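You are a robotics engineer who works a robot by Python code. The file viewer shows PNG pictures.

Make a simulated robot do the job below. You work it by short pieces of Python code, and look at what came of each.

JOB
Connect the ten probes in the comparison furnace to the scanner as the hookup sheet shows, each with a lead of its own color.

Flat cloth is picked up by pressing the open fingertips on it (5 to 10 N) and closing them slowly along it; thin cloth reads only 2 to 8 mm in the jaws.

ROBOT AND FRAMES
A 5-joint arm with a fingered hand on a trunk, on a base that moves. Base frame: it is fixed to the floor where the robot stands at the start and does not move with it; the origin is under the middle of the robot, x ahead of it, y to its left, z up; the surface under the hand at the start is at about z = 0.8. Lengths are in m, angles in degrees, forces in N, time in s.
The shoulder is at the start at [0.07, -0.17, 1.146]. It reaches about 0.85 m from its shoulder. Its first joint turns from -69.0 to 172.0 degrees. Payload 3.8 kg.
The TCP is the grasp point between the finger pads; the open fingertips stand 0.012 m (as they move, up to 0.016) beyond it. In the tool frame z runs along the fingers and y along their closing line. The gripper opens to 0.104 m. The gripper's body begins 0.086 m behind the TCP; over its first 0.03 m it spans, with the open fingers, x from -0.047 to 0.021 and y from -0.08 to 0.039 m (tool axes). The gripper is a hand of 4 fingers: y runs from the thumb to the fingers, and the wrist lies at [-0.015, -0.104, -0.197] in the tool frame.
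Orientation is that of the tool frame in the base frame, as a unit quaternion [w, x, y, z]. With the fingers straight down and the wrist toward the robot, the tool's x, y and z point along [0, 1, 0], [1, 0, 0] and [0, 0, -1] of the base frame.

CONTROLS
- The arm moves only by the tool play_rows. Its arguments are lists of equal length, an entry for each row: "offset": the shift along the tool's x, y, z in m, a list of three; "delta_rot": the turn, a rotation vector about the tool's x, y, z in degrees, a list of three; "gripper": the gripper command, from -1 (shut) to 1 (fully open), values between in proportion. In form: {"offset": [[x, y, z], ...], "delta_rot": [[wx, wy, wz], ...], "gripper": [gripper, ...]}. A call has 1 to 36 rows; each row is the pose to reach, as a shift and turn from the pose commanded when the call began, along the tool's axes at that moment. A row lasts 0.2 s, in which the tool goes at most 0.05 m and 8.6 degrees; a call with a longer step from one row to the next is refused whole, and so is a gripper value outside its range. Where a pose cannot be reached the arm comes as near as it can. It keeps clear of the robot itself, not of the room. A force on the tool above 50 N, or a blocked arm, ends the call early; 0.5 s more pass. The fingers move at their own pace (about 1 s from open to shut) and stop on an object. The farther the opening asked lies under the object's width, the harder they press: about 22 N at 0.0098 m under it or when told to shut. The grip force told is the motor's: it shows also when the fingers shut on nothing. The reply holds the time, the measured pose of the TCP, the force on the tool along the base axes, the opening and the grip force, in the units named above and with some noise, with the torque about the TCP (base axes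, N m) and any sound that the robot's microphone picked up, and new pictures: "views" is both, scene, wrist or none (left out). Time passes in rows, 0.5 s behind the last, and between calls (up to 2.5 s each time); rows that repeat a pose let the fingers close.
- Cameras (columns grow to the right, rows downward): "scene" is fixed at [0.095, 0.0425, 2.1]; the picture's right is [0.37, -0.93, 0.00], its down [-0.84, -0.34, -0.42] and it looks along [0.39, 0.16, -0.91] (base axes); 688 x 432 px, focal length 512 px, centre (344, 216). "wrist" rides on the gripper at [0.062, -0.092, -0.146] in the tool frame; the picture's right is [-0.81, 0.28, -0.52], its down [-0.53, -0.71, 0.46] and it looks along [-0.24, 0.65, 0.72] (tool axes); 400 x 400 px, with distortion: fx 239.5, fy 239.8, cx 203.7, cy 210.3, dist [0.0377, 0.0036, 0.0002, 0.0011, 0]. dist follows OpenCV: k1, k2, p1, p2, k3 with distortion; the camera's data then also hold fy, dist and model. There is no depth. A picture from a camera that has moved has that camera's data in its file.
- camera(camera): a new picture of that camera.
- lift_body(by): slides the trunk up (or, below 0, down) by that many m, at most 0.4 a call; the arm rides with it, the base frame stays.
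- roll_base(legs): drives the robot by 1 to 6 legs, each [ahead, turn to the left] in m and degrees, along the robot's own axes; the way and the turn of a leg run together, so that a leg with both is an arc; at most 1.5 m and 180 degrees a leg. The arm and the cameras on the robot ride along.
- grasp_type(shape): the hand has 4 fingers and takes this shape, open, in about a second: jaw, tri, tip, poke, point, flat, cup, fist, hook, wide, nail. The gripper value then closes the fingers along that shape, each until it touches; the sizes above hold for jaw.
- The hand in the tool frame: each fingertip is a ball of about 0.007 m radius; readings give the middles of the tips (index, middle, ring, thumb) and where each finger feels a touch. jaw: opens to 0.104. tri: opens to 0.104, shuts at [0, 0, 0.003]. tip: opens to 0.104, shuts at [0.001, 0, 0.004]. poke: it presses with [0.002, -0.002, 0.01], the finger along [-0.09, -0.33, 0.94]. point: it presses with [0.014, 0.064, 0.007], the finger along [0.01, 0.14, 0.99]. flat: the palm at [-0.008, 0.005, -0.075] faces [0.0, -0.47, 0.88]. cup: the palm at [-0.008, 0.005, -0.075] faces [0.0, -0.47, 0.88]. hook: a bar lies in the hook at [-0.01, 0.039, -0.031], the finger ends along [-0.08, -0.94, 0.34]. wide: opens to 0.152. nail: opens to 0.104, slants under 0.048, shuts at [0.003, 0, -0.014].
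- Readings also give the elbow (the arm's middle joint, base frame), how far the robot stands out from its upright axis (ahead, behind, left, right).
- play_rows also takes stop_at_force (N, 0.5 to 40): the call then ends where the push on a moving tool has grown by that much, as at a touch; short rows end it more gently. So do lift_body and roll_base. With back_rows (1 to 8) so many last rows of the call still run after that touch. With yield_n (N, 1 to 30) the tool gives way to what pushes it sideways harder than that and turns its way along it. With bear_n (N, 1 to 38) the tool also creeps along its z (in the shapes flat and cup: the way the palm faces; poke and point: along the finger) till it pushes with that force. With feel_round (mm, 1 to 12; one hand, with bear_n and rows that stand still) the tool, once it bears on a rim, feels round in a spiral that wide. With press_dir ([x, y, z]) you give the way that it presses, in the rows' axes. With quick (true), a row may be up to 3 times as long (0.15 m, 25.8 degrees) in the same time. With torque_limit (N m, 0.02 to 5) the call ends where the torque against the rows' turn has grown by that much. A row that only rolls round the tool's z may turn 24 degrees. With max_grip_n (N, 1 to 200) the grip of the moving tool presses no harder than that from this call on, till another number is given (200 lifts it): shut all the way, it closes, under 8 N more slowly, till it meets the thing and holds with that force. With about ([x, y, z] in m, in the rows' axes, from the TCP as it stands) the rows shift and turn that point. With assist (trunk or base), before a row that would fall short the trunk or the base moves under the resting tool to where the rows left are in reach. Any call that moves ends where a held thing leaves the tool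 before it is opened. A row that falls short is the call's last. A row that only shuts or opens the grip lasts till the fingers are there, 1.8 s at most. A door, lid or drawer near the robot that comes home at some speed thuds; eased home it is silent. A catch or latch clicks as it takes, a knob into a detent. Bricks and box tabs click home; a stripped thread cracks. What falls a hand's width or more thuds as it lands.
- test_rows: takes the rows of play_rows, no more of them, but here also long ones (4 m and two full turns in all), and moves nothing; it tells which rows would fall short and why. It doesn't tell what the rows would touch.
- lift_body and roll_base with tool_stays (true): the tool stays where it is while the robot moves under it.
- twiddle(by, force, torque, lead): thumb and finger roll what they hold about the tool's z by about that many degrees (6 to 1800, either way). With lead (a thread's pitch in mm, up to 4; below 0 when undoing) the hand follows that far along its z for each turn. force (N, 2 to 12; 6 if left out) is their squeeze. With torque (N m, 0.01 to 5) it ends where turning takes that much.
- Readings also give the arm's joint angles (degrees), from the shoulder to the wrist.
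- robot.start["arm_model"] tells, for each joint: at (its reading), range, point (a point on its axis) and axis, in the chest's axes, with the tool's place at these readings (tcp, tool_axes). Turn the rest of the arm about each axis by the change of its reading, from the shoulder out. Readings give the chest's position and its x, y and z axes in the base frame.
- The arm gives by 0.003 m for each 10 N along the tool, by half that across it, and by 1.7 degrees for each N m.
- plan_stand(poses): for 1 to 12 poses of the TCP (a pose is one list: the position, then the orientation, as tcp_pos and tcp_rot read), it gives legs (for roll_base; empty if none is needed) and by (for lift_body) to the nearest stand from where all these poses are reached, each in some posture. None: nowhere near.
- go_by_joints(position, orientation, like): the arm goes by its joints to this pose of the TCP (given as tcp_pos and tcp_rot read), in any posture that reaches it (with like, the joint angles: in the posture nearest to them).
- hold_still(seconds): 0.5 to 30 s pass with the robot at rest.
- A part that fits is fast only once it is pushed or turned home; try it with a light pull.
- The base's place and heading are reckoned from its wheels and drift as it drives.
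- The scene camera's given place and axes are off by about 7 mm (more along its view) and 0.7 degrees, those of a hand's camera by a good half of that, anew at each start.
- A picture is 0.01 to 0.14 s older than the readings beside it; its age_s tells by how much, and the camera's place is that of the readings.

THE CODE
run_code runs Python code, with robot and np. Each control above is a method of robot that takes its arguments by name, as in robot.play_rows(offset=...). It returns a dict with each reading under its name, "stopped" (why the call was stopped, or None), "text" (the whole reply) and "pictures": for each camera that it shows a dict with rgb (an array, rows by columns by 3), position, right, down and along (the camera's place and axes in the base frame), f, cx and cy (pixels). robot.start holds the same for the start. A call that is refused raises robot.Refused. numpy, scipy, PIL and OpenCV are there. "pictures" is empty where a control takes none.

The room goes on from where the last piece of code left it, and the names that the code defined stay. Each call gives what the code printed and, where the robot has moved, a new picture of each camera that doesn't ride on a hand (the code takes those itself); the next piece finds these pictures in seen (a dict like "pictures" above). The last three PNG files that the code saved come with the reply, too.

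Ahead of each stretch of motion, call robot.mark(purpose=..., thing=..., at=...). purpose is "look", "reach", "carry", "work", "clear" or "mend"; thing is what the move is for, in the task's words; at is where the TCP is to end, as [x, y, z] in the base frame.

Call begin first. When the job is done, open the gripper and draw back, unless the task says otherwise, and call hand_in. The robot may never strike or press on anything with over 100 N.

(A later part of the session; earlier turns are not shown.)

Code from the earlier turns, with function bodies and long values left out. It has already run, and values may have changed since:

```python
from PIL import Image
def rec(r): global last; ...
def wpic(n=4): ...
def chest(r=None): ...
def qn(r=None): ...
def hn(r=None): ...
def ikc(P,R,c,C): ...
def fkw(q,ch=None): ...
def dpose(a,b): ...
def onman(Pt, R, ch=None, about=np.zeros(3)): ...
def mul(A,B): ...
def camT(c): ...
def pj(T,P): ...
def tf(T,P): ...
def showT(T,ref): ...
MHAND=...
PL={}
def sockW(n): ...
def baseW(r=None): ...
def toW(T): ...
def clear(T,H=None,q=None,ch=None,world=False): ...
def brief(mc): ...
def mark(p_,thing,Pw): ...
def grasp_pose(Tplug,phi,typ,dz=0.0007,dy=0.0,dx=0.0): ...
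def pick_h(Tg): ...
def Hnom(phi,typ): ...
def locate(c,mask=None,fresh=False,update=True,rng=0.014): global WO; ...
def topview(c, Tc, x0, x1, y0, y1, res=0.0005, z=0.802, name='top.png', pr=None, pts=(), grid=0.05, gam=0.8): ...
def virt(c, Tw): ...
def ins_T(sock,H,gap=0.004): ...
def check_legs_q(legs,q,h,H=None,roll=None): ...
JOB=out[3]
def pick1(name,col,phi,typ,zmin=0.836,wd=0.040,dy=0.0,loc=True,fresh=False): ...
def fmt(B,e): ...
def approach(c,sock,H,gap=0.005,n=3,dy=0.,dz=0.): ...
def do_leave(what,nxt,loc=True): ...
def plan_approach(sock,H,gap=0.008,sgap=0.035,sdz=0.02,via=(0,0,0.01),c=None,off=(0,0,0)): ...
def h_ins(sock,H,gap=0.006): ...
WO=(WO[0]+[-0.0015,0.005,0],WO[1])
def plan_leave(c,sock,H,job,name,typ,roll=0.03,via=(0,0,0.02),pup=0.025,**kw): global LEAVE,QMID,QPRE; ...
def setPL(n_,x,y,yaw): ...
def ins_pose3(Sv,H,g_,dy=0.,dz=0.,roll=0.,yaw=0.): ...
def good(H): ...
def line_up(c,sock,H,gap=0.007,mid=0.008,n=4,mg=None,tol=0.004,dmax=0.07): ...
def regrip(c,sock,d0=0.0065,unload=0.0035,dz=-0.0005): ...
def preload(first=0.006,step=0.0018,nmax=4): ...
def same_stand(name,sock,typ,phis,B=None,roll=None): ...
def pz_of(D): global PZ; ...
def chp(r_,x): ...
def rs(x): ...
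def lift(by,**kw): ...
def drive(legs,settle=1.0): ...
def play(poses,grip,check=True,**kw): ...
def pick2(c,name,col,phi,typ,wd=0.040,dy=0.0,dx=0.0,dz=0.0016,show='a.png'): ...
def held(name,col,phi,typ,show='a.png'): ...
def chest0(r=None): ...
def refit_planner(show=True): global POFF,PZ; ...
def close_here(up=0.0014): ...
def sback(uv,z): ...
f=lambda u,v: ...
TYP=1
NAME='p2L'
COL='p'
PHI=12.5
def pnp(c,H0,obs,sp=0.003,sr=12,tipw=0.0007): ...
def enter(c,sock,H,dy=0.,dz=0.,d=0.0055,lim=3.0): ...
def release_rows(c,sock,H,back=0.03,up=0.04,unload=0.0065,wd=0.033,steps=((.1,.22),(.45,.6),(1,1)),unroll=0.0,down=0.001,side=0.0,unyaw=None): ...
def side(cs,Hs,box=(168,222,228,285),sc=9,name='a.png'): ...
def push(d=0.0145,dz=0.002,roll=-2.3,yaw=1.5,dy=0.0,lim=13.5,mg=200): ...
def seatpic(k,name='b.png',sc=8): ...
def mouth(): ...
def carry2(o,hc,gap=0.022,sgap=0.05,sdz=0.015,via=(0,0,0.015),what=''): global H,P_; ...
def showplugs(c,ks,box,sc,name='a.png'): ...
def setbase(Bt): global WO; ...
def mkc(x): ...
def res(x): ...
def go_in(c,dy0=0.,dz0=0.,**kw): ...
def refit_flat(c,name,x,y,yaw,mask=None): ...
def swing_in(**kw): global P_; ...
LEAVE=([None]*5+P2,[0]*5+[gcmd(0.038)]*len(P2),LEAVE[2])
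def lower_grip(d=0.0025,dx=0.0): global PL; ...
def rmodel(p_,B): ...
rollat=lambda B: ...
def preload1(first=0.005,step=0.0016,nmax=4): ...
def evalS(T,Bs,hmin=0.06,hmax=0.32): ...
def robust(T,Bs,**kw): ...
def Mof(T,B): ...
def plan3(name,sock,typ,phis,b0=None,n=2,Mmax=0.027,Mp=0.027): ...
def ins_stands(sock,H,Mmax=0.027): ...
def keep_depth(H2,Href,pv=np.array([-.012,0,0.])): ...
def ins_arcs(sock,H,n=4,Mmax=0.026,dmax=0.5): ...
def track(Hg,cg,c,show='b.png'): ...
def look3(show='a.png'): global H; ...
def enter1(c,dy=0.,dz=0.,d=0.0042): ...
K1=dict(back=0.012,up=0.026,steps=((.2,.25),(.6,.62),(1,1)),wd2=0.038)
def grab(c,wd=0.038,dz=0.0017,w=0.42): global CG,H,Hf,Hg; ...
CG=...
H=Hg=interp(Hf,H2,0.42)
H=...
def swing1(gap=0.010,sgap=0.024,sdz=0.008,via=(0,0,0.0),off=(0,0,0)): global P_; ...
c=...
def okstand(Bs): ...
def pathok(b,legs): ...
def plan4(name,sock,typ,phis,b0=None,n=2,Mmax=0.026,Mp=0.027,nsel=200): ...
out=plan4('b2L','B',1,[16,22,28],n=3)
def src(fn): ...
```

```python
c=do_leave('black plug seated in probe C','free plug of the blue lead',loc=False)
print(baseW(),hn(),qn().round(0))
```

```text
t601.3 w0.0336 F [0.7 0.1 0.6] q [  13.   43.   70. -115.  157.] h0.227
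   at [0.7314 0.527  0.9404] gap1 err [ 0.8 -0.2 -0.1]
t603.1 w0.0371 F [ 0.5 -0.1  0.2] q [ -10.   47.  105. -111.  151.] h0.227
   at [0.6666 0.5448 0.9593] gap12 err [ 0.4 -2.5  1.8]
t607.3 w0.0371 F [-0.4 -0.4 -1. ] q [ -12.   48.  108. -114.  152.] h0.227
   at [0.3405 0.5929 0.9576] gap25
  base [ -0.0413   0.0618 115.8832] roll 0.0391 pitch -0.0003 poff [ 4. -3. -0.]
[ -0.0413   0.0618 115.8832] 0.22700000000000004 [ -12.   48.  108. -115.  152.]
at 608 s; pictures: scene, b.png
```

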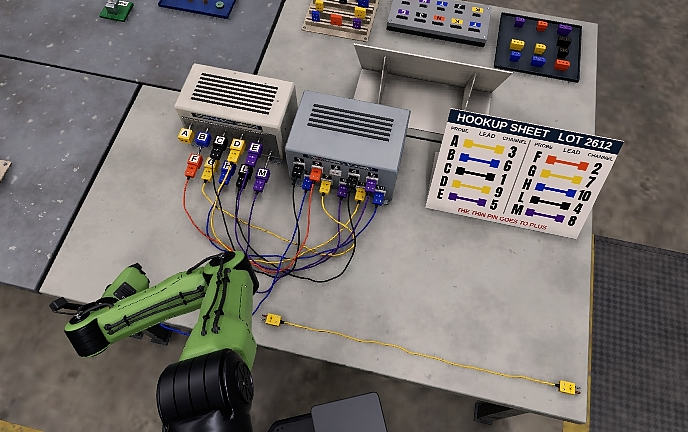

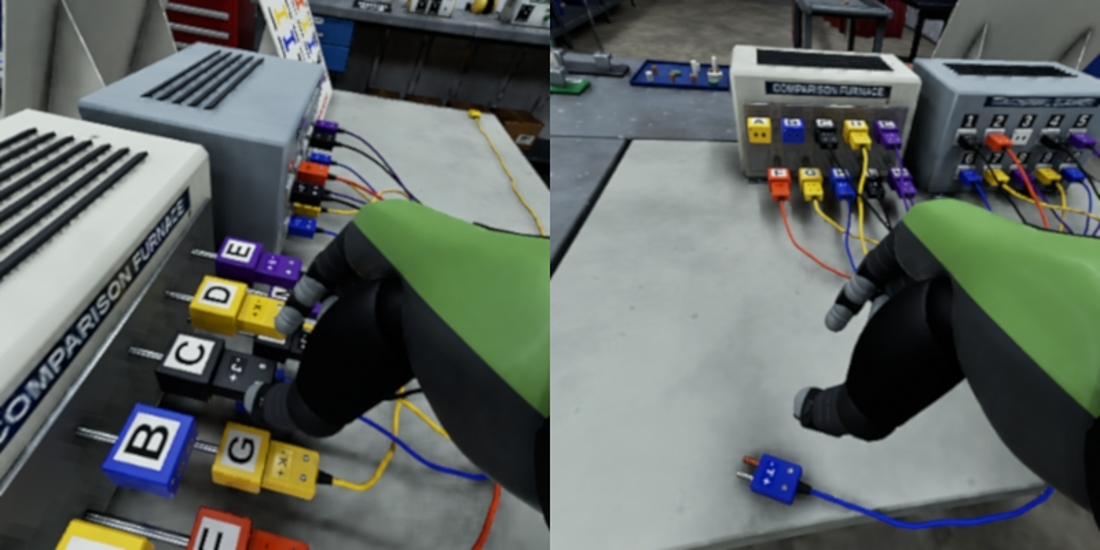

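```python
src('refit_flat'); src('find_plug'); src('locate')
c=wpic(6); c['Tw']=mul(WO,camT(c))
topview(c,c['Tw'],0.25,0.45,0.52,0.74,res=0.0003,z=0.806,name='a.png',grid=0.02)
```

```text
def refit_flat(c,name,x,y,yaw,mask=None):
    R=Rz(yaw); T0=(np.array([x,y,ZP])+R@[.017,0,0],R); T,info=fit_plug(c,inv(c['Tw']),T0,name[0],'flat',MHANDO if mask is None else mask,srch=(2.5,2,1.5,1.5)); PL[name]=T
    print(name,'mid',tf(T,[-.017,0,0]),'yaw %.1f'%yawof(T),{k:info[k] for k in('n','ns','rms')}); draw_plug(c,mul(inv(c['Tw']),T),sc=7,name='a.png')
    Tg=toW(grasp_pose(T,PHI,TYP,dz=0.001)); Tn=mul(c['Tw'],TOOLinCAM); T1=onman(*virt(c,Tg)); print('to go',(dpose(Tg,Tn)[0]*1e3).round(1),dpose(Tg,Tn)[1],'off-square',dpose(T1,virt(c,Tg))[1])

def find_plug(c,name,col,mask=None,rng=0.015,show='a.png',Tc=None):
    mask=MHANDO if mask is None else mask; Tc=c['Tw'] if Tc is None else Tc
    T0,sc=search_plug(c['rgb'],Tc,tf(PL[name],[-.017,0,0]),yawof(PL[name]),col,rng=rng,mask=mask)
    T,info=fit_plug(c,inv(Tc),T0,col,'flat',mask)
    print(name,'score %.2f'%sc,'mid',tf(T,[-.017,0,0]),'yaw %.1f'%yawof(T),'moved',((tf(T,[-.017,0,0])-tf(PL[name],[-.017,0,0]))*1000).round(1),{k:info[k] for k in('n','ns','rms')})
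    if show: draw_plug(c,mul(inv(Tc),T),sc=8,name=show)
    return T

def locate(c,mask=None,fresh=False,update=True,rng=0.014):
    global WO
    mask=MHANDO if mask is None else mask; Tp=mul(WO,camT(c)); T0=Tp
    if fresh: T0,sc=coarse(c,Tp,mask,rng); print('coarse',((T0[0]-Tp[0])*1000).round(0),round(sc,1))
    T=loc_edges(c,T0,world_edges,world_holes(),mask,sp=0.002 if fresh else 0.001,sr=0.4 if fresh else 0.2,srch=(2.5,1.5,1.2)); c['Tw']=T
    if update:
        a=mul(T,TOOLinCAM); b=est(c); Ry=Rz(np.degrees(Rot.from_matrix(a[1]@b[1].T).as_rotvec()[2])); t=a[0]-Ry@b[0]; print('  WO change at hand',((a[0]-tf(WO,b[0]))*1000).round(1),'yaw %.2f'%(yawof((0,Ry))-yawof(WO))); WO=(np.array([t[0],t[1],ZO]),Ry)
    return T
at 608 s; pictures: a.png
```

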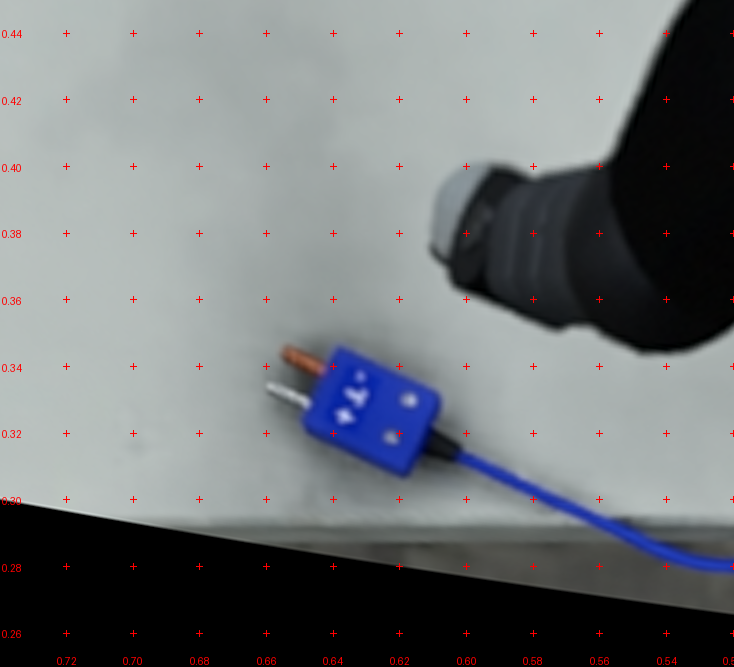

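```python
refit_flat(c,'b2L',0.328,0.628,66)
Tg=grasp_pose(PL['b2L'],PHI,TYP,dz=0.0005); print(PHI,TYP,pick_h(Tg),hn(),toW(fkw(qn()))[0])
```

```text
b2L mid [0.3258 0.6285 0.8064] yaw 64.6 {'n': 76, 'ns': 2, 'rms': 0.28}
to go [ -18.6   27.8 -142.5] [ 0.53  3.63 -1.03] off-square [-1.76  9.65 -0.13]
28 1 [(np.float64(0.086), array([  -5. ,   45.1,  103.5, -113.7,  149. ]))] 0.22700000000000004 [0.3418 0.594  0.9575]
at 608 s; pictures: a.png
```

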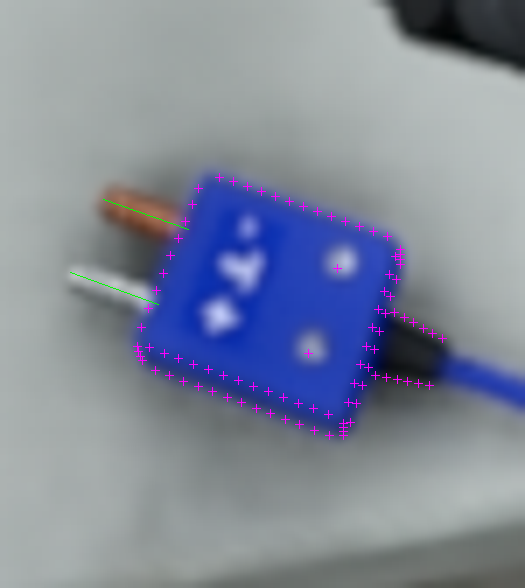

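```python
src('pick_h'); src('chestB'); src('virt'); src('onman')
print(robot.start['arm_model'])
Tg=virt(c,toW(grasp_pose(PL['b2L'],PHI,TYP,dz=0.0007)))
ch=chest()
for hh in (0.086,0.095,0.105,0.115):
    ch2=(ch[0]+ch[1][:,2]*(hh-hn()),ch[1])
    T1=onman(*Tg,ch2); q=ikc(*T1,*ch2)[0]
    print(hh,dpose(T1,Tg)[1],q.round(1))
```

```text
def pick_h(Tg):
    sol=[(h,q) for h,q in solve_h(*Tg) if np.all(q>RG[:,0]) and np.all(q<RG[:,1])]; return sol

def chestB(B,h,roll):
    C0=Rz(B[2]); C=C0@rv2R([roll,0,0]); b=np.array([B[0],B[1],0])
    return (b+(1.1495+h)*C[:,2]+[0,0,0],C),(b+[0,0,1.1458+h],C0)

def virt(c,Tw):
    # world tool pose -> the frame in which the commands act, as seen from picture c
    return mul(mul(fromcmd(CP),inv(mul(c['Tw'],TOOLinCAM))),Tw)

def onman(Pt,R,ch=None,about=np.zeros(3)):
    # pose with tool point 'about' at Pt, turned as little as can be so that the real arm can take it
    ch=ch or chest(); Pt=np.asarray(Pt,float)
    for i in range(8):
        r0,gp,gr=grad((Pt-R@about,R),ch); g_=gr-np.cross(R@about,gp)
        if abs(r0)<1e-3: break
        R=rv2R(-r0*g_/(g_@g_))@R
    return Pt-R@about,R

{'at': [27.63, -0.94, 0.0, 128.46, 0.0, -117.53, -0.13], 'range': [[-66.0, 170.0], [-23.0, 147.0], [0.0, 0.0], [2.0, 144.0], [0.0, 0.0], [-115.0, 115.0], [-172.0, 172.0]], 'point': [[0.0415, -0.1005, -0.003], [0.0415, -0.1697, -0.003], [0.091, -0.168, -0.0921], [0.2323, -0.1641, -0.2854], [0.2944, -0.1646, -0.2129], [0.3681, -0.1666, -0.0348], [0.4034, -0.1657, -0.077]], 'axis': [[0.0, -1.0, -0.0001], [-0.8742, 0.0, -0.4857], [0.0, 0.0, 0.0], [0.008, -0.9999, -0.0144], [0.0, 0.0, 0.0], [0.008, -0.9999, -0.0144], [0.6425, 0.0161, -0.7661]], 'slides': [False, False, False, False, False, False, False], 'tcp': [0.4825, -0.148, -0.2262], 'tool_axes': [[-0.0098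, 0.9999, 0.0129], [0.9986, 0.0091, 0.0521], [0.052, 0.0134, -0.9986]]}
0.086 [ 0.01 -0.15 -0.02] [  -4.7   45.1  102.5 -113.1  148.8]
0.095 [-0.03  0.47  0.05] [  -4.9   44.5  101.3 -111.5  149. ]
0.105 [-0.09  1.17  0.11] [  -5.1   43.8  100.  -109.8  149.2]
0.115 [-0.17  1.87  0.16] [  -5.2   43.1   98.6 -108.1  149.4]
at 608 s; pictures: none, as the robot has not moved
```

```python
c=pick1(NAME,COL,PHI,TYP,wd=0.038,loc=False)
```

```text
h exact [(np.float64(0.086), array([  -5. ,   45.1,  103.5, -113.7,  149. ]))] by -0.122
t610.2 w0.0371 F [-0.5 -0.6  0.2] q [ -12.   48.  108. -114.  152.] h0.105
   at [0.3336 0.594  0.8369] gap19 err [-6.9  1.1  0.8]
b2L score 0.68 mid [0.3257 0.6273 0.8064] yaw 64.9 moved [-0.1 -1.2  0. ] {'n': 56, 'ns': 2, 'rms': 0.22}
to go [-12.7  24.6 -21.4] [ 0.04  3.28 -1.34] off-square [-0.1   1.1   0.11] M21 {'table': (0.002, 0)}
at 610 s; pictures: scene, a.png
```

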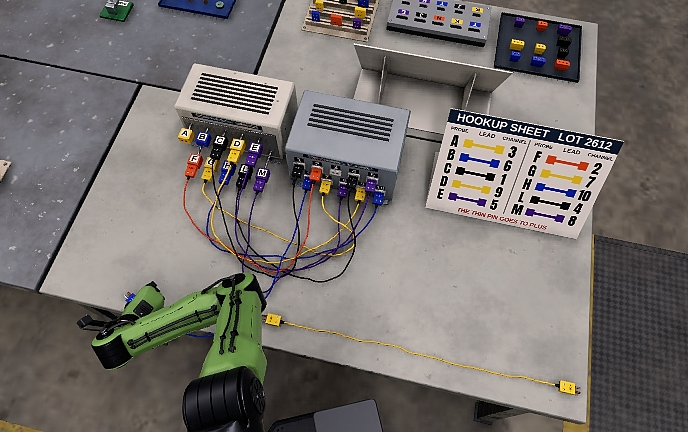

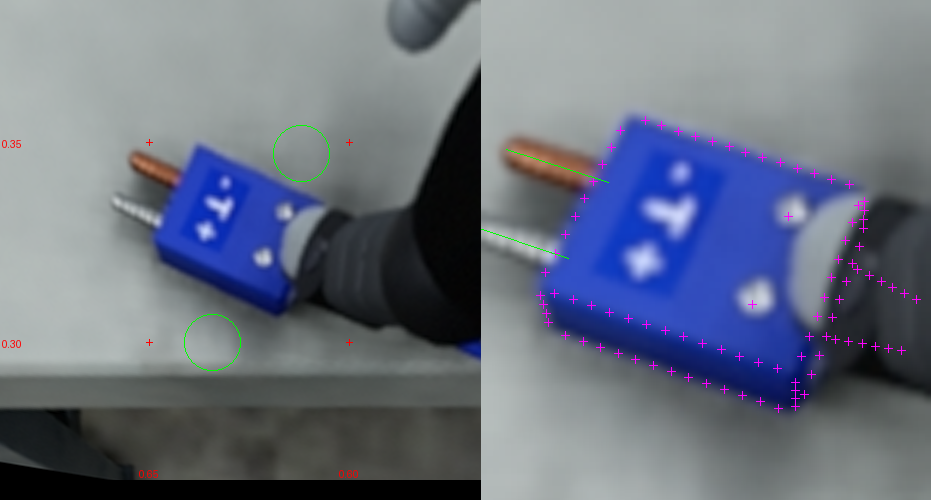

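```python
ok=grab(c,dz=0.0007); print(ok)
```

```text
t613.9 w0.0226 F [-0.  -0.1  0.1] q [  -6.   44.  101. -110.  150.] h0.105
   at [0.3222 0.6178 0.8149] gap23 err [-1.7 -5.1  1.1]
grip 18.2
{'n': 31, 'ns': 2, 'rms': 0.27} tool z 0.8149 in-hand offset [ 1.3  0.1 -0.3] rot [-0.92 -0.7   2.08]
True [[-24.9, -17.2, 6.3], [-24.6, 17.6, 7.3]]
in-hand offset [0.6 1.7 2.4] rot [0.13 0.37 1.38] {'n': 30, 'ns': 2, 'rms': 0.16} tips in plug frame [[-24.1, -18.7, 3.8], [-24.3, 16.1, 4.1]]
True
at 614 s; pictures: scene, a.png, b.png
```

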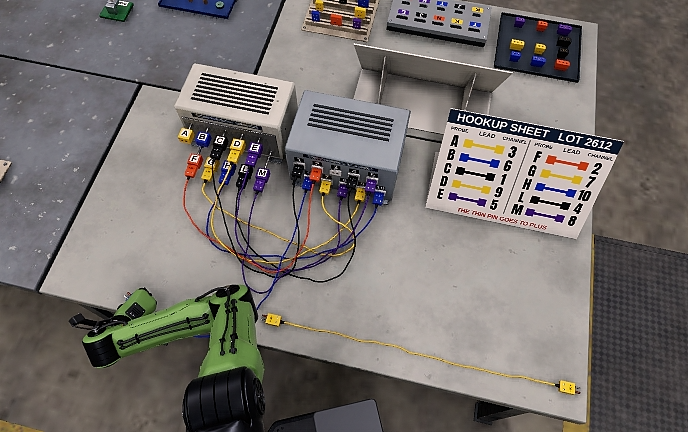

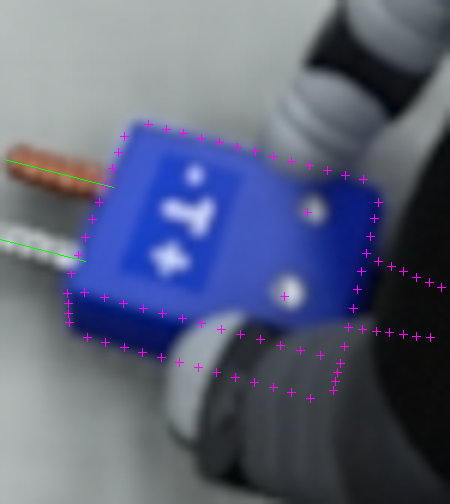

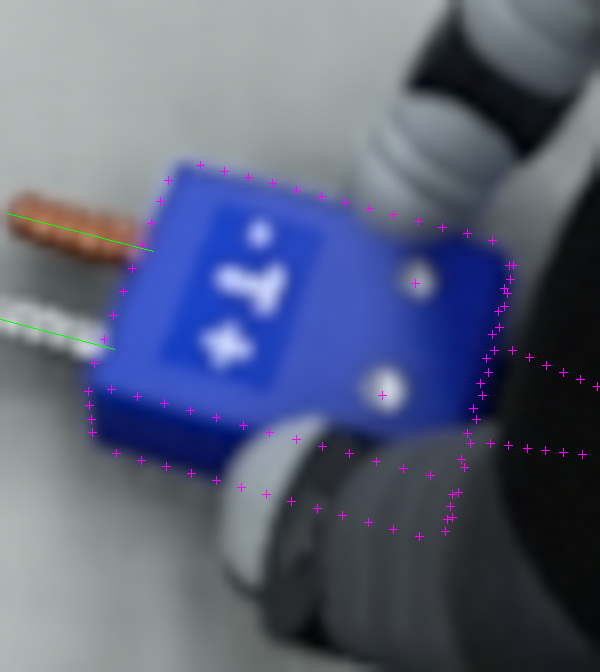

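```python
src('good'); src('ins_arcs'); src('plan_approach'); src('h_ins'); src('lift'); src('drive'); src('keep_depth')
SOCK='B'
print(JOB)
print(baseW())
```

```text
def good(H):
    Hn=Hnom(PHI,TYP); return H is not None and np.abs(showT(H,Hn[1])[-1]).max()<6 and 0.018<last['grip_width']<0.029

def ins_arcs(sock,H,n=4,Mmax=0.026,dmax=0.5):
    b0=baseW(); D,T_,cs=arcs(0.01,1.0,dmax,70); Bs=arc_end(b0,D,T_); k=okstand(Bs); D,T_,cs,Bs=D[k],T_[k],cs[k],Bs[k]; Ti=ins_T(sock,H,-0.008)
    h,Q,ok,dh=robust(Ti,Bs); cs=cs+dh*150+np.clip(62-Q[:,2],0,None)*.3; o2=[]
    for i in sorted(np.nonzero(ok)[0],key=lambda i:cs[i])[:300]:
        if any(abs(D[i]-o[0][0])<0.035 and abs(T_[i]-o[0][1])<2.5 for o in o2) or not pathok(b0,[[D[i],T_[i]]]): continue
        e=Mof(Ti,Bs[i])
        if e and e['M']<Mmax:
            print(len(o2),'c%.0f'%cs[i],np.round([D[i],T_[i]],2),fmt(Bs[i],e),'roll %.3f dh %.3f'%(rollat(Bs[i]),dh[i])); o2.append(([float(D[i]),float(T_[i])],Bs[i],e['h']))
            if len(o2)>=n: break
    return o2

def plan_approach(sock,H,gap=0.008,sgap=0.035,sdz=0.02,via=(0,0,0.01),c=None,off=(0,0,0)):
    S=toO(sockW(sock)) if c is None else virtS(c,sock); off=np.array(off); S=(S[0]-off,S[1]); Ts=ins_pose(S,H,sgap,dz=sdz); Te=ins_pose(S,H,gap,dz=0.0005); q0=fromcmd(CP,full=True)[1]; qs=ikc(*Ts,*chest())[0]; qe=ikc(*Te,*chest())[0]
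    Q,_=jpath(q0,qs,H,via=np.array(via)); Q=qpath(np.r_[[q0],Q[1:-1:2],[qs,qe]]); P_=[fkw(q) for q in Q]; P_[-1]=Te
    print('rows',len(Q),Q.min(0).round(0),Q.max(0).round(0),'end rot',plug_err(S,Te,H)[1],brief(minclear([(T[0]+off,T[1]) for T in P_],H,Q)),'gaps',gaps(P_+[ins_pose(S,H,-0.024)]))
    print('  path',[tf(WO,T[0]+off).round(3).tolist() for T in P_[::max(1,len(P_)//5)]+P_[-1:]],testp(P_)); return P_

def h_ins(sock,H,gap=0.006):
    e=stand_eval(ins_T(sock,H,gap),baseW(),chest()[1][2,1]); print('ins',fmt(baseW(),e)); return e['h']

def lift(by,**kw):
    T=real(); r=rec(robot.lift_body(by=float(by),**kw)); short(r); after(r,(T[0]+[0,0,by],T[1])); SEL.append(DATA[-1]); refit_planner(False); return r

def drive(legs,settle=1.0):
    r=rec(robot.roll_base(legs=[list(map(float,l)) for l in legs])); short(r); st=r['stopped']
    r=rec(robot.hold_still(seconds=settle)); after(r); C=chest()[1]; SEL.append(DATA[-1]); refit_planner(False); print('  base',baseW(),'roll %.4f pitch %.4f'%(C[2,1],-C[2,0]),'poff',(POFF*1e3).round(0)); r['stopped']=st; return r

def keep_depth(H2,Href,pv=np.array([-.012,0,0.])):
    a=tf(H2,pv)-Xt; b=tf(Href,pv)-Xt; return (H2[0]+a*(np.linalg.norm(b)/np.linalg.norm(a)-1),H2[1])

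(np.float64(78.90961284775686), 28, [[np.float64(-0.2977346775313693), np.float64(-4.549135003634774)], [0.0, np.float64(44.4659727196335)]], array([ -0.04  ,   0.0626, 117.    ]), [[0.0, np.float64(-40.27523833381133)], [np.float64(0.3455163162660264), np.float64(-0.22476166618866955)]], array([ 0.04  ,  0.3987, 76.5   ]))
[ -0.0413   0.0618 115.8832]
at 614 s; pictures: none, as the robot has not moved
```

```python
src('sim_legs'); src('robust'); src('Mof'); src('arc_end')
b0=baseW()
def two_legs(b0,B):
    # turn on the spot, then one arc to B
    d=np.array(B[:2])-b0[:2]; ch=np.degrees(np.arctan2(d[1],d[0])); L=np.linalg.norm(d); T2=2*(B[2]-ch); h1=B[2]-T2
    D=L if abs(T2)<1e-3 else L*np.radians(T2/2)/np.sin(np.radians(T2/2))
    return [[0.0,float(h1-b0[2])],[float(D),float(T2)]]
Ti=ins_T('B',H,-0.008)
for B in ([0.04,0.3987,76.5],[0.05,0.40,76.5],[0.04,0.42,75],[0.055,0.44,74],[0.055,0.42,76]):
    B=np.array(B); e=Mof(Ti,B); print(B,fmt(B,e) if e else None,two_legs(b0,B),pathok(b0,two_legs(b0,B)),robust(Ti,B[None])[2:])
```

```text
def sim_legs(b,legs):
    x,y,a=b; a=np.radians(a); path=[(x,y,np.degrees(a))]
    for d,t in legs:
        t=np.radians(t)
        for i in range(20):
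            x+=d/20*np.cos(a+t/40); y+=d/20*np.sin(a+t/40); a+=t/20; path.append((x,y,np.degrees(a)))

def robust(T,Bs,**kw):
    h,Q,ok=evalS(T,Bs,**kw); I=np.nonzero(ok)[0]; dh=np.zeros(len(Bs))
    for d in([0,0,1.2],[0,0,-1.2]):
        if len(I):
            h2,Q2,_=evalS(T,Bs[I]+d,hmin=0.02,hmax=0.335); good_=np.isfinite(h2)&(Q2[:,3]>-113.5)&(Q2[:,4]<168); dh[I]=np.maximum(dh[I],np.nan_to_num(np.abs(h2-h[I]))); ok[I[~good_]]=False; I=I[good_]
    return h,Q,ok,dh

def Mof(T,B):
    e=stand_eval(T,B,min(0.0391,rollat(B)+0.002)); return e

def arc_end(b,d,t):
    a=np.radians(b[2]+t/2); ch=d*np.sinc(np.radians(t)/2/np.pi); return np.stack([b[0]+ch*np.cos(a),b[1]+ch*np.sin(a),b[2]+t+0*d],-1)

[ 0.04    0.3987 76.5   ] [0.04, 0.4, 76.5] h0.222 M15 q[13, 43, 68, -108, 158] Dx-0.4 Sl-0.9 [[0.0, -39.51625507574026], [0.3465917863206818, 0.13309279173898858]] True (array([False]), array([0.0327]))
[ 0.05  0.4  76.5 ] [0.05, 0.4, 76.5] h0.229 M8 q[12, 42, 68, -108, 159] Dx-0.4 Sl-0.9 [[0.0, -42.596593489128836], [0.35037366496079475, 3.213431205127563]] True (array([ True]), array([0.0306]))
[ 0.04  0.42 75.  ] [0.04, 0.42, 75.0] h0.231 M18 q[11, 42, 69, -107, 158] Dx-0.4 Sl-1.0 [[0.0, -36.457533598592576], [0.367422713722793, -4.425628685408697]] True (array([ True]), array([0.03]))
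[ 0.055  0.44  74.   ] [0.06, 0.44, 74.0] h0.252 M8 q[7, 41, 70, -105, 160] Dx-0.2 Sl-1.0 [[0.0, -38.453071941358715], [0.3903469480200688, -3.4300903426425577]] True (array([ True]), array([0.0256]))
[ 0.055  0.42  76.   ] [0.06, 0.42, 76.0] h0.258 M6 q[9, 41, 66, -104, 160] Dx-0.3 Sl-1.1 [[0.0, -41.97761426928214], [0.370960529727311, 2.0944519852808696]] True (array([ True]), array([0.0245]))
at 614 s; pictures: none, as the robot has not moved
```

```python
B=np.array([0.052,0.42,75.5]); e=Mof(Ti,B); print(fmt(B,e)); legs=two_legs(b0,B)
check_legs_q(legs,qn(),e['h'],H,0.039)
check_legs_q(legs,qn(),e['h'],H,0.02)
mark('carry','blue plug to probe B',toW(ins_T('B',H,0.004))[0] if False else ins_T('B',H,0.004)[0])
r=lift(e['h']-hn()); print(r['finger_force'],r['grip_width'])
c=wpic(4); Image.fromarray(c['rgb'].astype(np.uint8)).resize((800,800),Image.BICUBIC).save('a.png')
```

```text
[0.05, 0.42, 75.5] h0.247 M9 q[9, 41, 68, -106, 160] Dx-0.3 Sl-1.0
legs [[0.0, -40.581], [0.37, 0.198]] end [ 0.052  0.42  75.5  ] hand [[0.33, 0.62, 0.95], [0.5, 0.46, 0.95], [0.6, 0.25, 0.95], [0.65, 0.43, 0.95], [0.7, 0.61, 0.95]] leg dist 0.481 max bx 0.052 clear {'probeU': (0.047, 13), 'plugs': (0.034, 13)}
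legs [[0.0, -40.581], [0.37, 0.198]] end [ 0.052  0.42  75.5  ] hand [[0.31, 0.62, 0.96], [0.48, 0.46, 0.96], [0.59, 0.25, 0.96], [0.63, 0.43, 0.96], [0.68, 0.61, 0.96]] leg dist 0.481 max bx 0.052 clear {'plugs': (0.051, 13)}
t616.1 w0.0224 F [ 1.2 -0.2 -0.7] q [  -6.   44.  101. -111.  150.] h0.247
   at [0.329  0.6142 0.9538] gap29 err [ 6.7 -3.7 -2.8]
17.5 0.0224
at 616 s; pictures: scene, a.png
```

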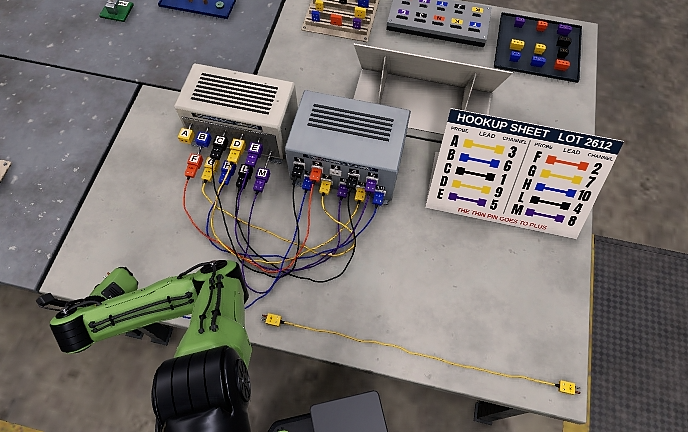

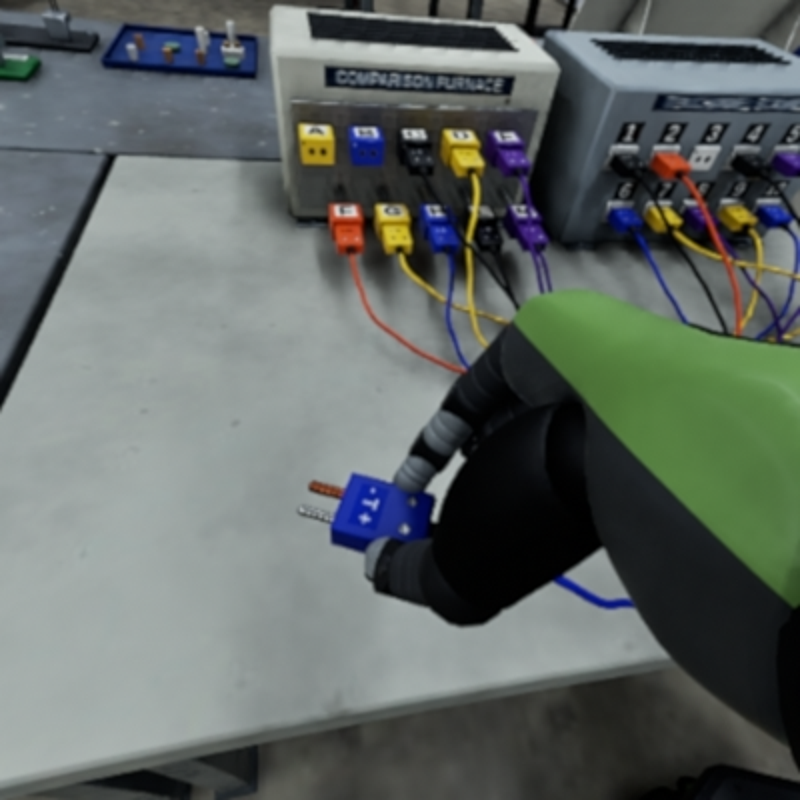

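```python
r=drive(legs); print(r['stopped'],r['finger_force'],r['grip_width'])
c=wpic(4); Image.fromarray(c['rgb'].astype(np.uint8)).resize((800,800),Image.BICUBIC).save('a.png')
hi=h_ins('B',H); print(hi,hn())
```

```text
t620.5 w0.0224 F [ 0.2 -0.8 -0.3] q [  -4.   43.   97. -107.  148.] h0.246
   at [0.6861 0.6147 0.9548] gap9
  base [ 0.0534  0.4112 75.2832] roll 0.0171 pitch -0.0001 poff [ 7. -2. -1.]
None 18.5 0.0224
ins [0.05, 0.41, 75.28] h0.231 M2 q[10, 41, 71, -109, 159] Dx-0.2 Sl-0.9
0.23140332956470122 0.24600000000000002
at 622 s; pictures: scene, a.png
```

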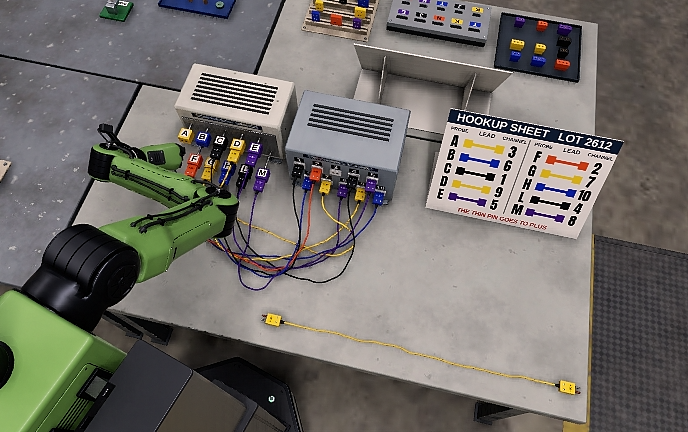

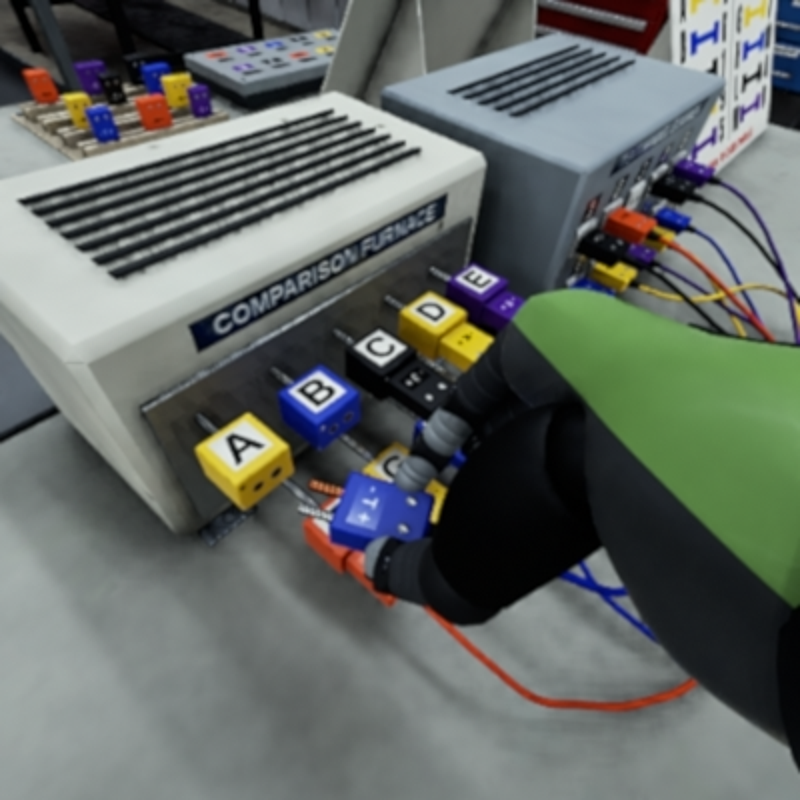

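```python
locate(c,MHAND,fresh=True); print(baseW())
H=track(Hg,CG,c,show='b.png'); print(showT(H,Hnom(PHI,TYP)[1]))
hi=h_ins('B',H); print(hi,hn())
P_=plan_approach(SOCK,H,gap=0.009,sgap=0.02,sdz=0.006,via=(0,0,0),off=(0,0,-0.003))
```

```text
coarse [3. 2. 0.] 11.5
{'ne': 286, 'holes': ['A+', 'A-'], 'mad': 0.22, 'shift': array([-0.4,  0.3, -2.4]), 'rot': array([-0.17, -0.47,  0.17]), 'sd': array([0.22, 0.11, 0.39])}
  WO change at hand [ 2.6  2.3 -2.4] yaw 0.17
[ 0.0567  0.4116 75.4578]
label shift [-0.2  -0.23] cc 0.72
screw shift [-0.65 -0.18]
screw shift [-0.32 -0.23]
tips moved [ 0.7  0.2 -0.1]
moved [ 0.3 -0.1 -0.1] [-0.4  1.1 -1. ] tips [ 0.2 -0.9 -0.9]
('tips', array([ 0.0323, -0.0008,  0.0267]), 'mid', array([ 0.0027, -0.0006,  0.0099]), 'rot(roll,pitch,yaw)', array([-0.31,  1.51,  0.38]))
ins [0.06, 0.41, 75.46] h0.232 M3 q[8, 41, 74, -108, 160] Dx-0.1 Sl-1.0
0.2323879507750141 0.24600000000000002
rows 7 [  -4.   40.   76. -111.  149.] [   5.   43.   96. -107.  163.] end rot [0.23 0.19 0.02] {'probeU': (0.015, 13, 6), 'probeL': (0.046, 0, 6), 'plugs': (0.009, 0, 6)} gaps [8, 7, 7, 6, 6, 5, 4, 2, 2]
  path [[0.691, 0.615, 0.949], [0.694, 0.609, 0.944], [0.698, 0.601, 0.937], [0.702, 0.594, 0.93], [0.703, 0.584, 0.923], [0.708, 0.578, 0.917], [0.717, 0.578, 0.913], [0.717, 0.578, 0.913]] every row is in reach
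at 622 s; pictures: scene, b.png
```

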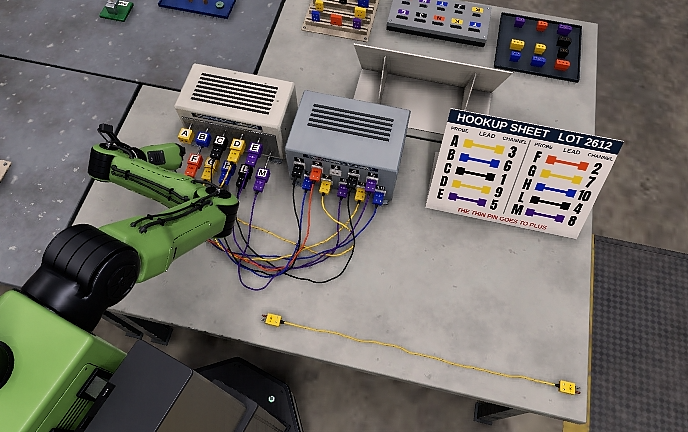

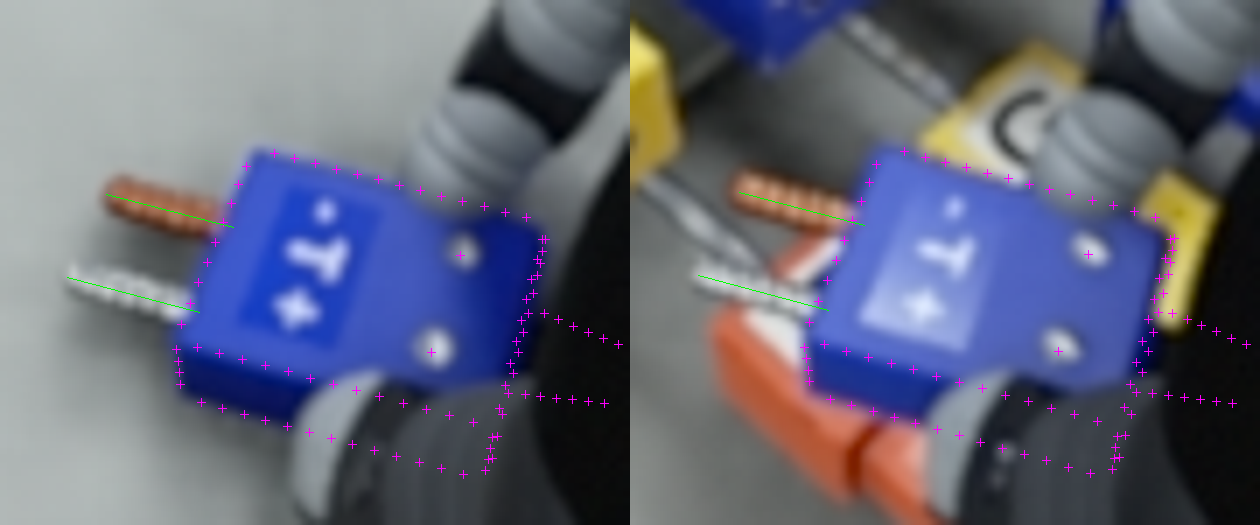

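```python
c=swing1(gap=0.009,sgap=0.02,sdz=0.006,off=(0,0,-0.003))
```

```text
rows 7 [  -4.   40.   76. -111.  149.] [   5.   43.   96. -107.  163.] end rot [0.23 0.19 0.02] {'probeU': (0.015, 13, 6), 'probeL': (0.046, 0, 6), 'plugs': (0.009, 0, 6)} gaps [8, 7, 7, 6, 6, 5, 4, 2, 2]
  path [[0.691, 0.615, 0.949], [0.694, 0.609, 0.944], [0.698, 0.601, 0.937], [0.702, 0.594, 0.93], [0.703, 0.584, 0.923], [0.708, 0.578, 0.917], [0.717, 0.578, 0.913], [0.717, 0.578, 0.913]] every row is in reach
every row is in reach [8, 7, 7, 6, 6, 5, 4, 4] [  -4.   40.   76. -111.  149.] [   5.   43.   96. -107.  163.]
t623.5 w0.0224 F [ 0.4  0.1 -0.3] q [   5.   40.   76. -109.  162.] h0.246
   at [0.7158 0.5782 0.9154] gap5 err [-1.2  0.1 -0.6]
grip 18.0
coarse [-1.  1.  0.] 11.1
{'ne': 261, 'holes': ['A+'], 'mad': 0.23, 'shift': array([ 0.3, -0.2, -1. ]), 'rot': array([ 0.04, -0.07,  0.06]), 'sd': array([0.09, 0.06, 0.2 ])}
  WO change at hand [-0.7  0.8 -1. ] yaw 0.06
{'ne': 261, 'holes': ['A+'], 'mad': 0.23, 'shift': array([ 0.,  0., -1.]), 'rot': array([ 0.03, -0.03, -0.01]), 'sd': array([0.08, 0.06, 0.19])}
  WO change at hand [ 0.  0. -1.] yaw -0.01
label shift [-0.43 -0.32] cc 0.97
screw shift [-0.8  -0.22]
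screw shift [-0.62 -0.19]
tips moved [ 0.7  0.2 -0.1]
moved [ 0.5 -0.1 -0.1] [-0.1  0.4 -0.8] tips [ 0.4 -0.6 -0.4]
pins [-10.5   1.2   3.3] rot [ 0.54 -0.56  0.53]
at 623 s; pictures: scene, a.png
```

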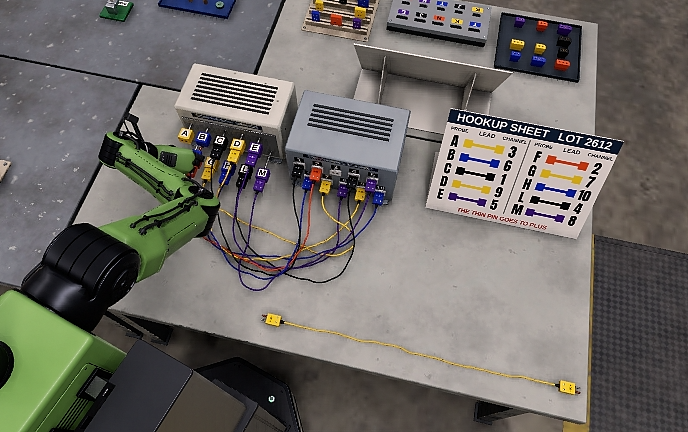

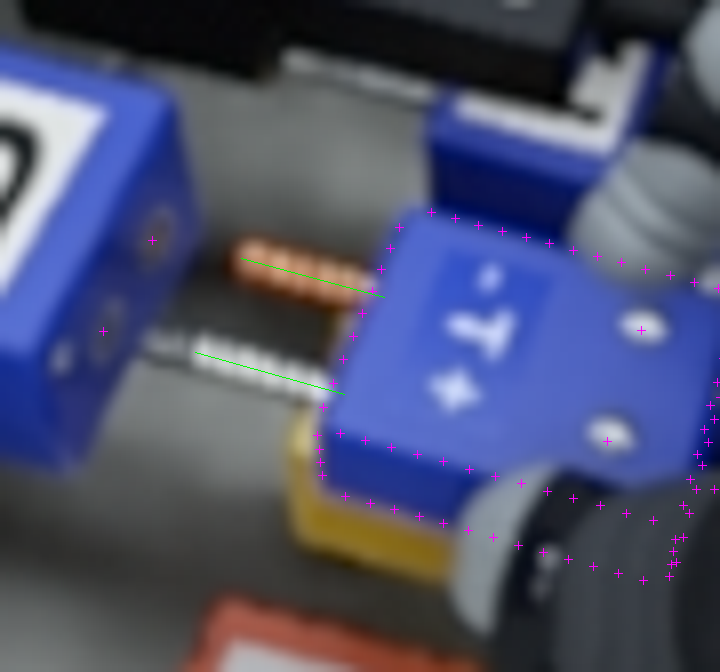

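```python
mark('work','blue plug into probe B',ins_T('B',H,-0.013)[0])
r=approach(c,SOCK,H,gap=0.0035,n=3,dy=0.0002,dz=0.0005); c=look3()
```

```text
{'probeU': (0.008, 12, 2), 'probeL': (0.046, 0, 1), 'plugs': (0.009, 0, 1)}
t625.0 w0.0224 F [-0.1 -0.6 -1.4] q [   7.   40.   73. -108.  161.] h0.246
   at [0.7224 0.5793 0.9123] gap3 err [-1.   0.8 -1.3]
{'ne': 249, 'holes': ['A+'], 'mad': 0.24, 'shift': array([-0.4, -0.3, -1.4]), 'rot': array([ 0.02, -0.19,  0.04]), 'sd': array([0.08, 0.07, 0.21])}
  WO change at hand [-0.4 -0.3 -1.4] yaw 0.04
label shift [-0.4  -0.32] cc 0.98
screw shift [-0.78 -0.21]
screw shift [-0.6  -0.22]
tips moved [ 0.7  0.2 -0.1]
moved [ 0.5 -0.1 -0.1] [-0.2  0.5 -0.8] tips [ 0.4 -0.7 -0.5]
pins [-3.   2.3 -1.2] rot [ 0.34  0.27 -0.22]
at 625 s; pictures: scene, a.png
```

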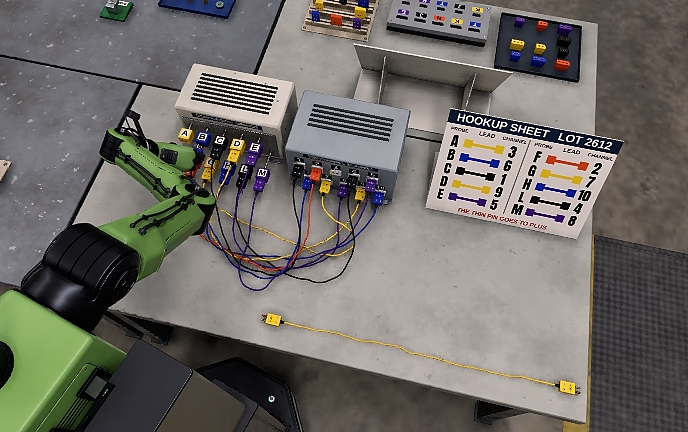

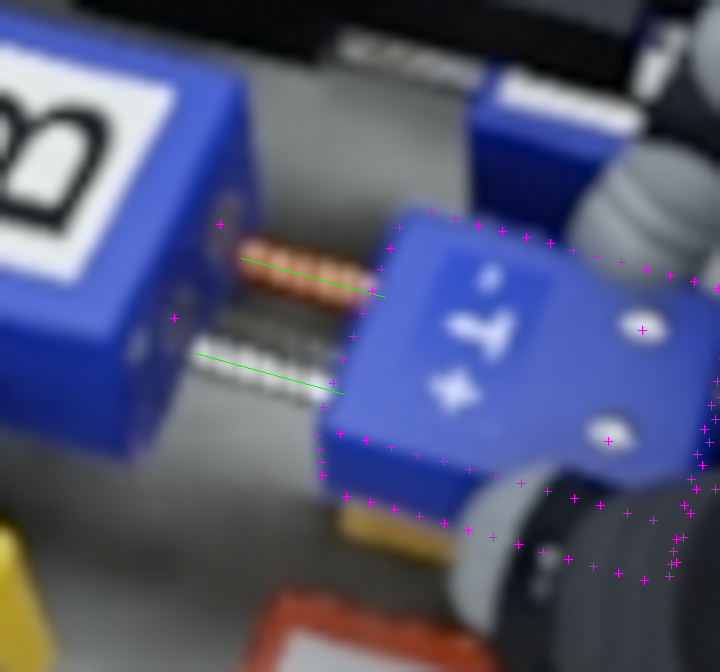

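```python
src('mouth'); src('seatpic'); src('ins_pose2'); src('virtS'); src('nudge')
def zoomB(c,k,name='b.png',sc=14,hw=24):
    Tc=c['Tw']; S=sockW(k); uv=pj(Tc,[S[0]+[0,s_*.00555,0] for s_ in(1,-1)]); ctr=uv.mean(0); x0,y0=int(ctr[0])-hw,int(ctr[1])-hw
    a=c['rgb'][y0:y0+2*hw,x0:x0+2*hw].astype(float)
    ims=[]
    for ch_ in (None,2,0):
        g=a if ch_ is None else np.repeat(a[...,ch_:ch_+1],3,2)
        lo,hi=(0,200) if ch_ is None else (np.percentile(g,2),np.percentile(g,65))
        im=Image.fromarray(np.clip((g-lo)/(hi-lo)*255,0,255).astype(np.uint8)).resize((2*hw*sc//2*1,2*hw*sc//2*1),Image.BICUBIC) if False else Image.fromarray(np.clip((g-lo)/(hi-lo)*255,0,255).astype(np.uint8)).resize((2*hw*10,2*hw*10),Image.BICUBIC)
        from PIL import ImageDraw
        d=ImageDraw.Draw(im)
        for u,v in uv:
            x=(u-x0+.5)*10; y=(v-y0+.5)*10; d.line([x-3,y,x+3,y],fill=(255,0,255)); d.line([x,y-3,x,y+3],fill=(255,0,255))
        ims.append(np.array(im))
    Image.fromarray(np.hstack(ims)).save(name)
zoomB(c,'B')
```

```text
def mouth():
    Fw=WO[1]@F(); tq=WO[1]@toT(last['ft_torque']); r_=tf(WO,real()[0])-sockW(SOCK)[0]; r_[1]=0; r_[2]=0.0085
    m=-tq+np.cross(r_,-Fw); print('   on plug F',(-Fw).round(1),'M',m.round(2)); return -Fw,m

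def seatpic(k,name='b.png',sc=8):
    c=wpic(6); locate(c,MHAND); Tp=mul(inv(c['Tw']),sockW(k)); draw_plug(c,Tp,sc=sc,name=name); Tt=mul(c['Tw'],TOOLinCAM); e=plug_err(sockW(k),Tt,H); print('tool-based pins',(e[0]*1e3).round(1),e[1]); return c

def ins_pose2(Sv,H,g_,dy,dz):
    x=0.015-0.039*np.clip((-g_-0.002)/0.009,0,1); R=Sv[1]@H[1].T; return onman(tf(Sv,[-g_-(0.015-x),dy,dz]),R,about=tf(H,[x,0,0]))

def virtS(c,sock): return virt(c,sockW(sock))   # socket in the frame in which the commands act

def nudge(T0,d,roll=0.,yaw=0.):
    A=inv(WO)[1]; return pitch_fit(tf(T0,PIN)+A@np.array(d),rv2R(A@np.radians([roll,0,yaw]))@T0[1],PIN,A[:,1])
at 625 s; pictures: b.png
```

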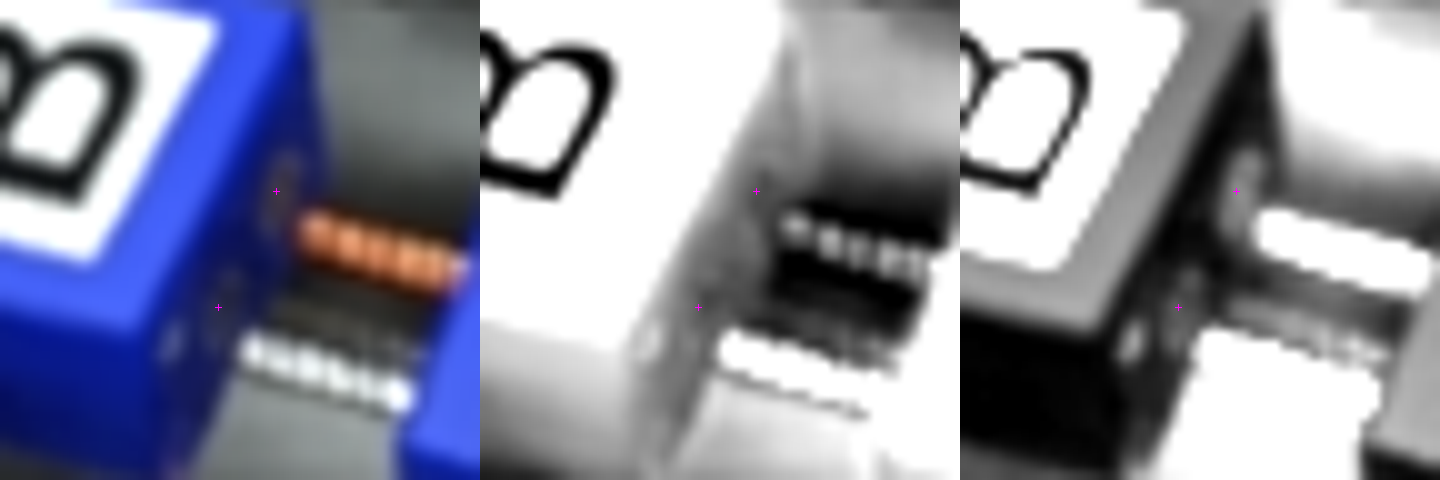

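```python
r=approach(c,SOCK,H,gap=0.0018,n=2,dy=0.0002,dz=0.0005); c=look3()
```

```text
{'probeU': (0.007, 13, 1), 'probeL': (0.046, 1, 0), 'plugs': (0.006, 0, 1)}
t625.7 w0.0224 F [ 1.5 -0.1 -0.3] q [   7.   40.   73. -108.  161.] h0.246
   at [0.7224 0.5764 0.9149] gap4 err [-1.8  0.5 -0.2]
{'ne': 249, 'holes': ['A+'], 'mad': 0.26, 'shift': array([ 0.6, -0.1, -2.1]), 'rot': array([ 0.03, -0.04,  0.  ]), 'sd': array([0.07, 0.06, 0.18])}
  WO change at hand [ 0.6 -0.1 -2.1] yaw 0.00
label shift [-0.41 -0.32] cc 0.98
screw shift [-0.8  -0.21]
screw shift [-0.61 -0.23]
tips moved [ 0.7  0.2 -0.1]
moved [ 0.5 -0.1 -0.1] [-0.2  0.5 -0.8] tips [ 0.4 -0.7 -0.5]
pins [-1.8  0.6  0.1] rot [ 0.05  0.28 -0.22]
at 626 s; pictures: scene, a.png
```

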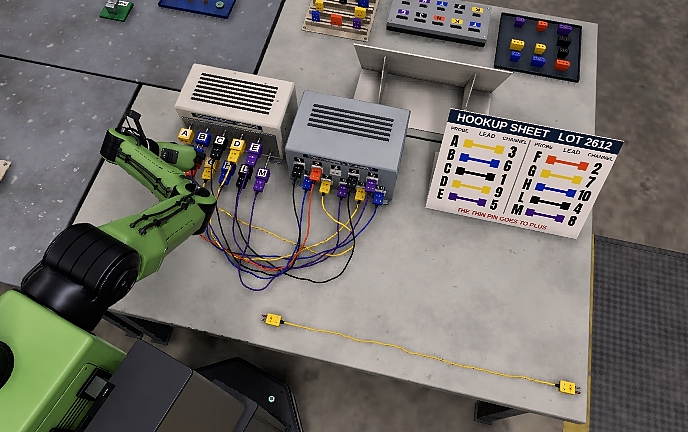

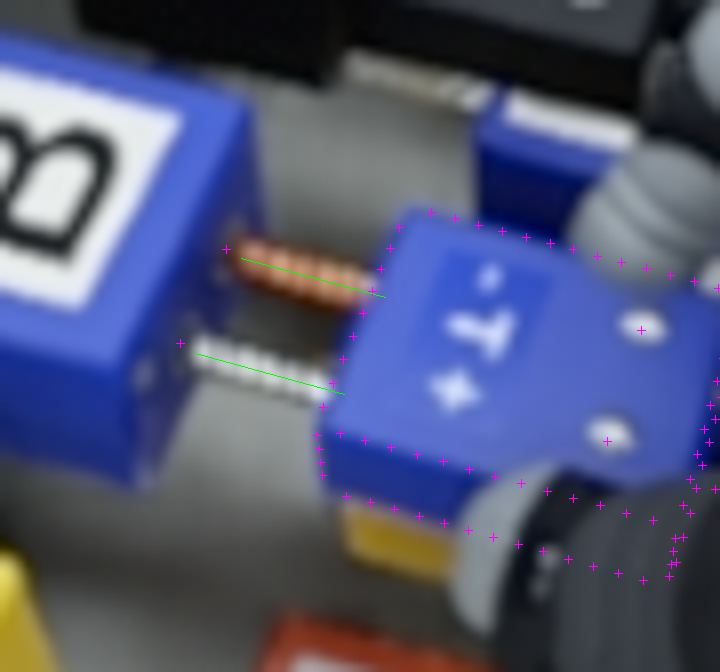

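```python
c,ok=enter1(c,0.0002,0.0007,d=0.0045); print(ok,last['finger_force']); mouth()
```

```text
t626.9 w0.0226 F [-2.1 -1.1  0.8] q [   7.   40.   72. -107.  161.] h0.246
   at [0.729  0.5772 0.9138] gap3 err [-2.1  2.  -1.8]
{'ne': 241, 'holes': ['A+'], 'mad': 0.25, 'shift': array([-0.5,  0.2, -0.7]), 'rot': array([ 0.12, -0.2 , -0.  ]), 'sd': array([0.07, 0.06, 0.19])}
  WO change at hand [-0.5  0.2 -0.7] yaw -0.00
label shift [-0.92 -0.19] cc 0.98
screw shift [-0.9 -0.8]
screw shift [-1.07 -0.93]
tips moved [ 0.7  0.2 -0.1]
moved [ 0.8 -0.4  0.1] [-0.4  1.4  0.9] tips [ 0.6  0.2 -0.9]
pins [3.7 0.7 1.2] rot [0.05 0.7  1.86]
True 18.2
   on plug F [ 2.1  1.1 -0.8] M [-0.03 -0.07 -0.  ]
at 627 s; pictures: scene, a.png
```

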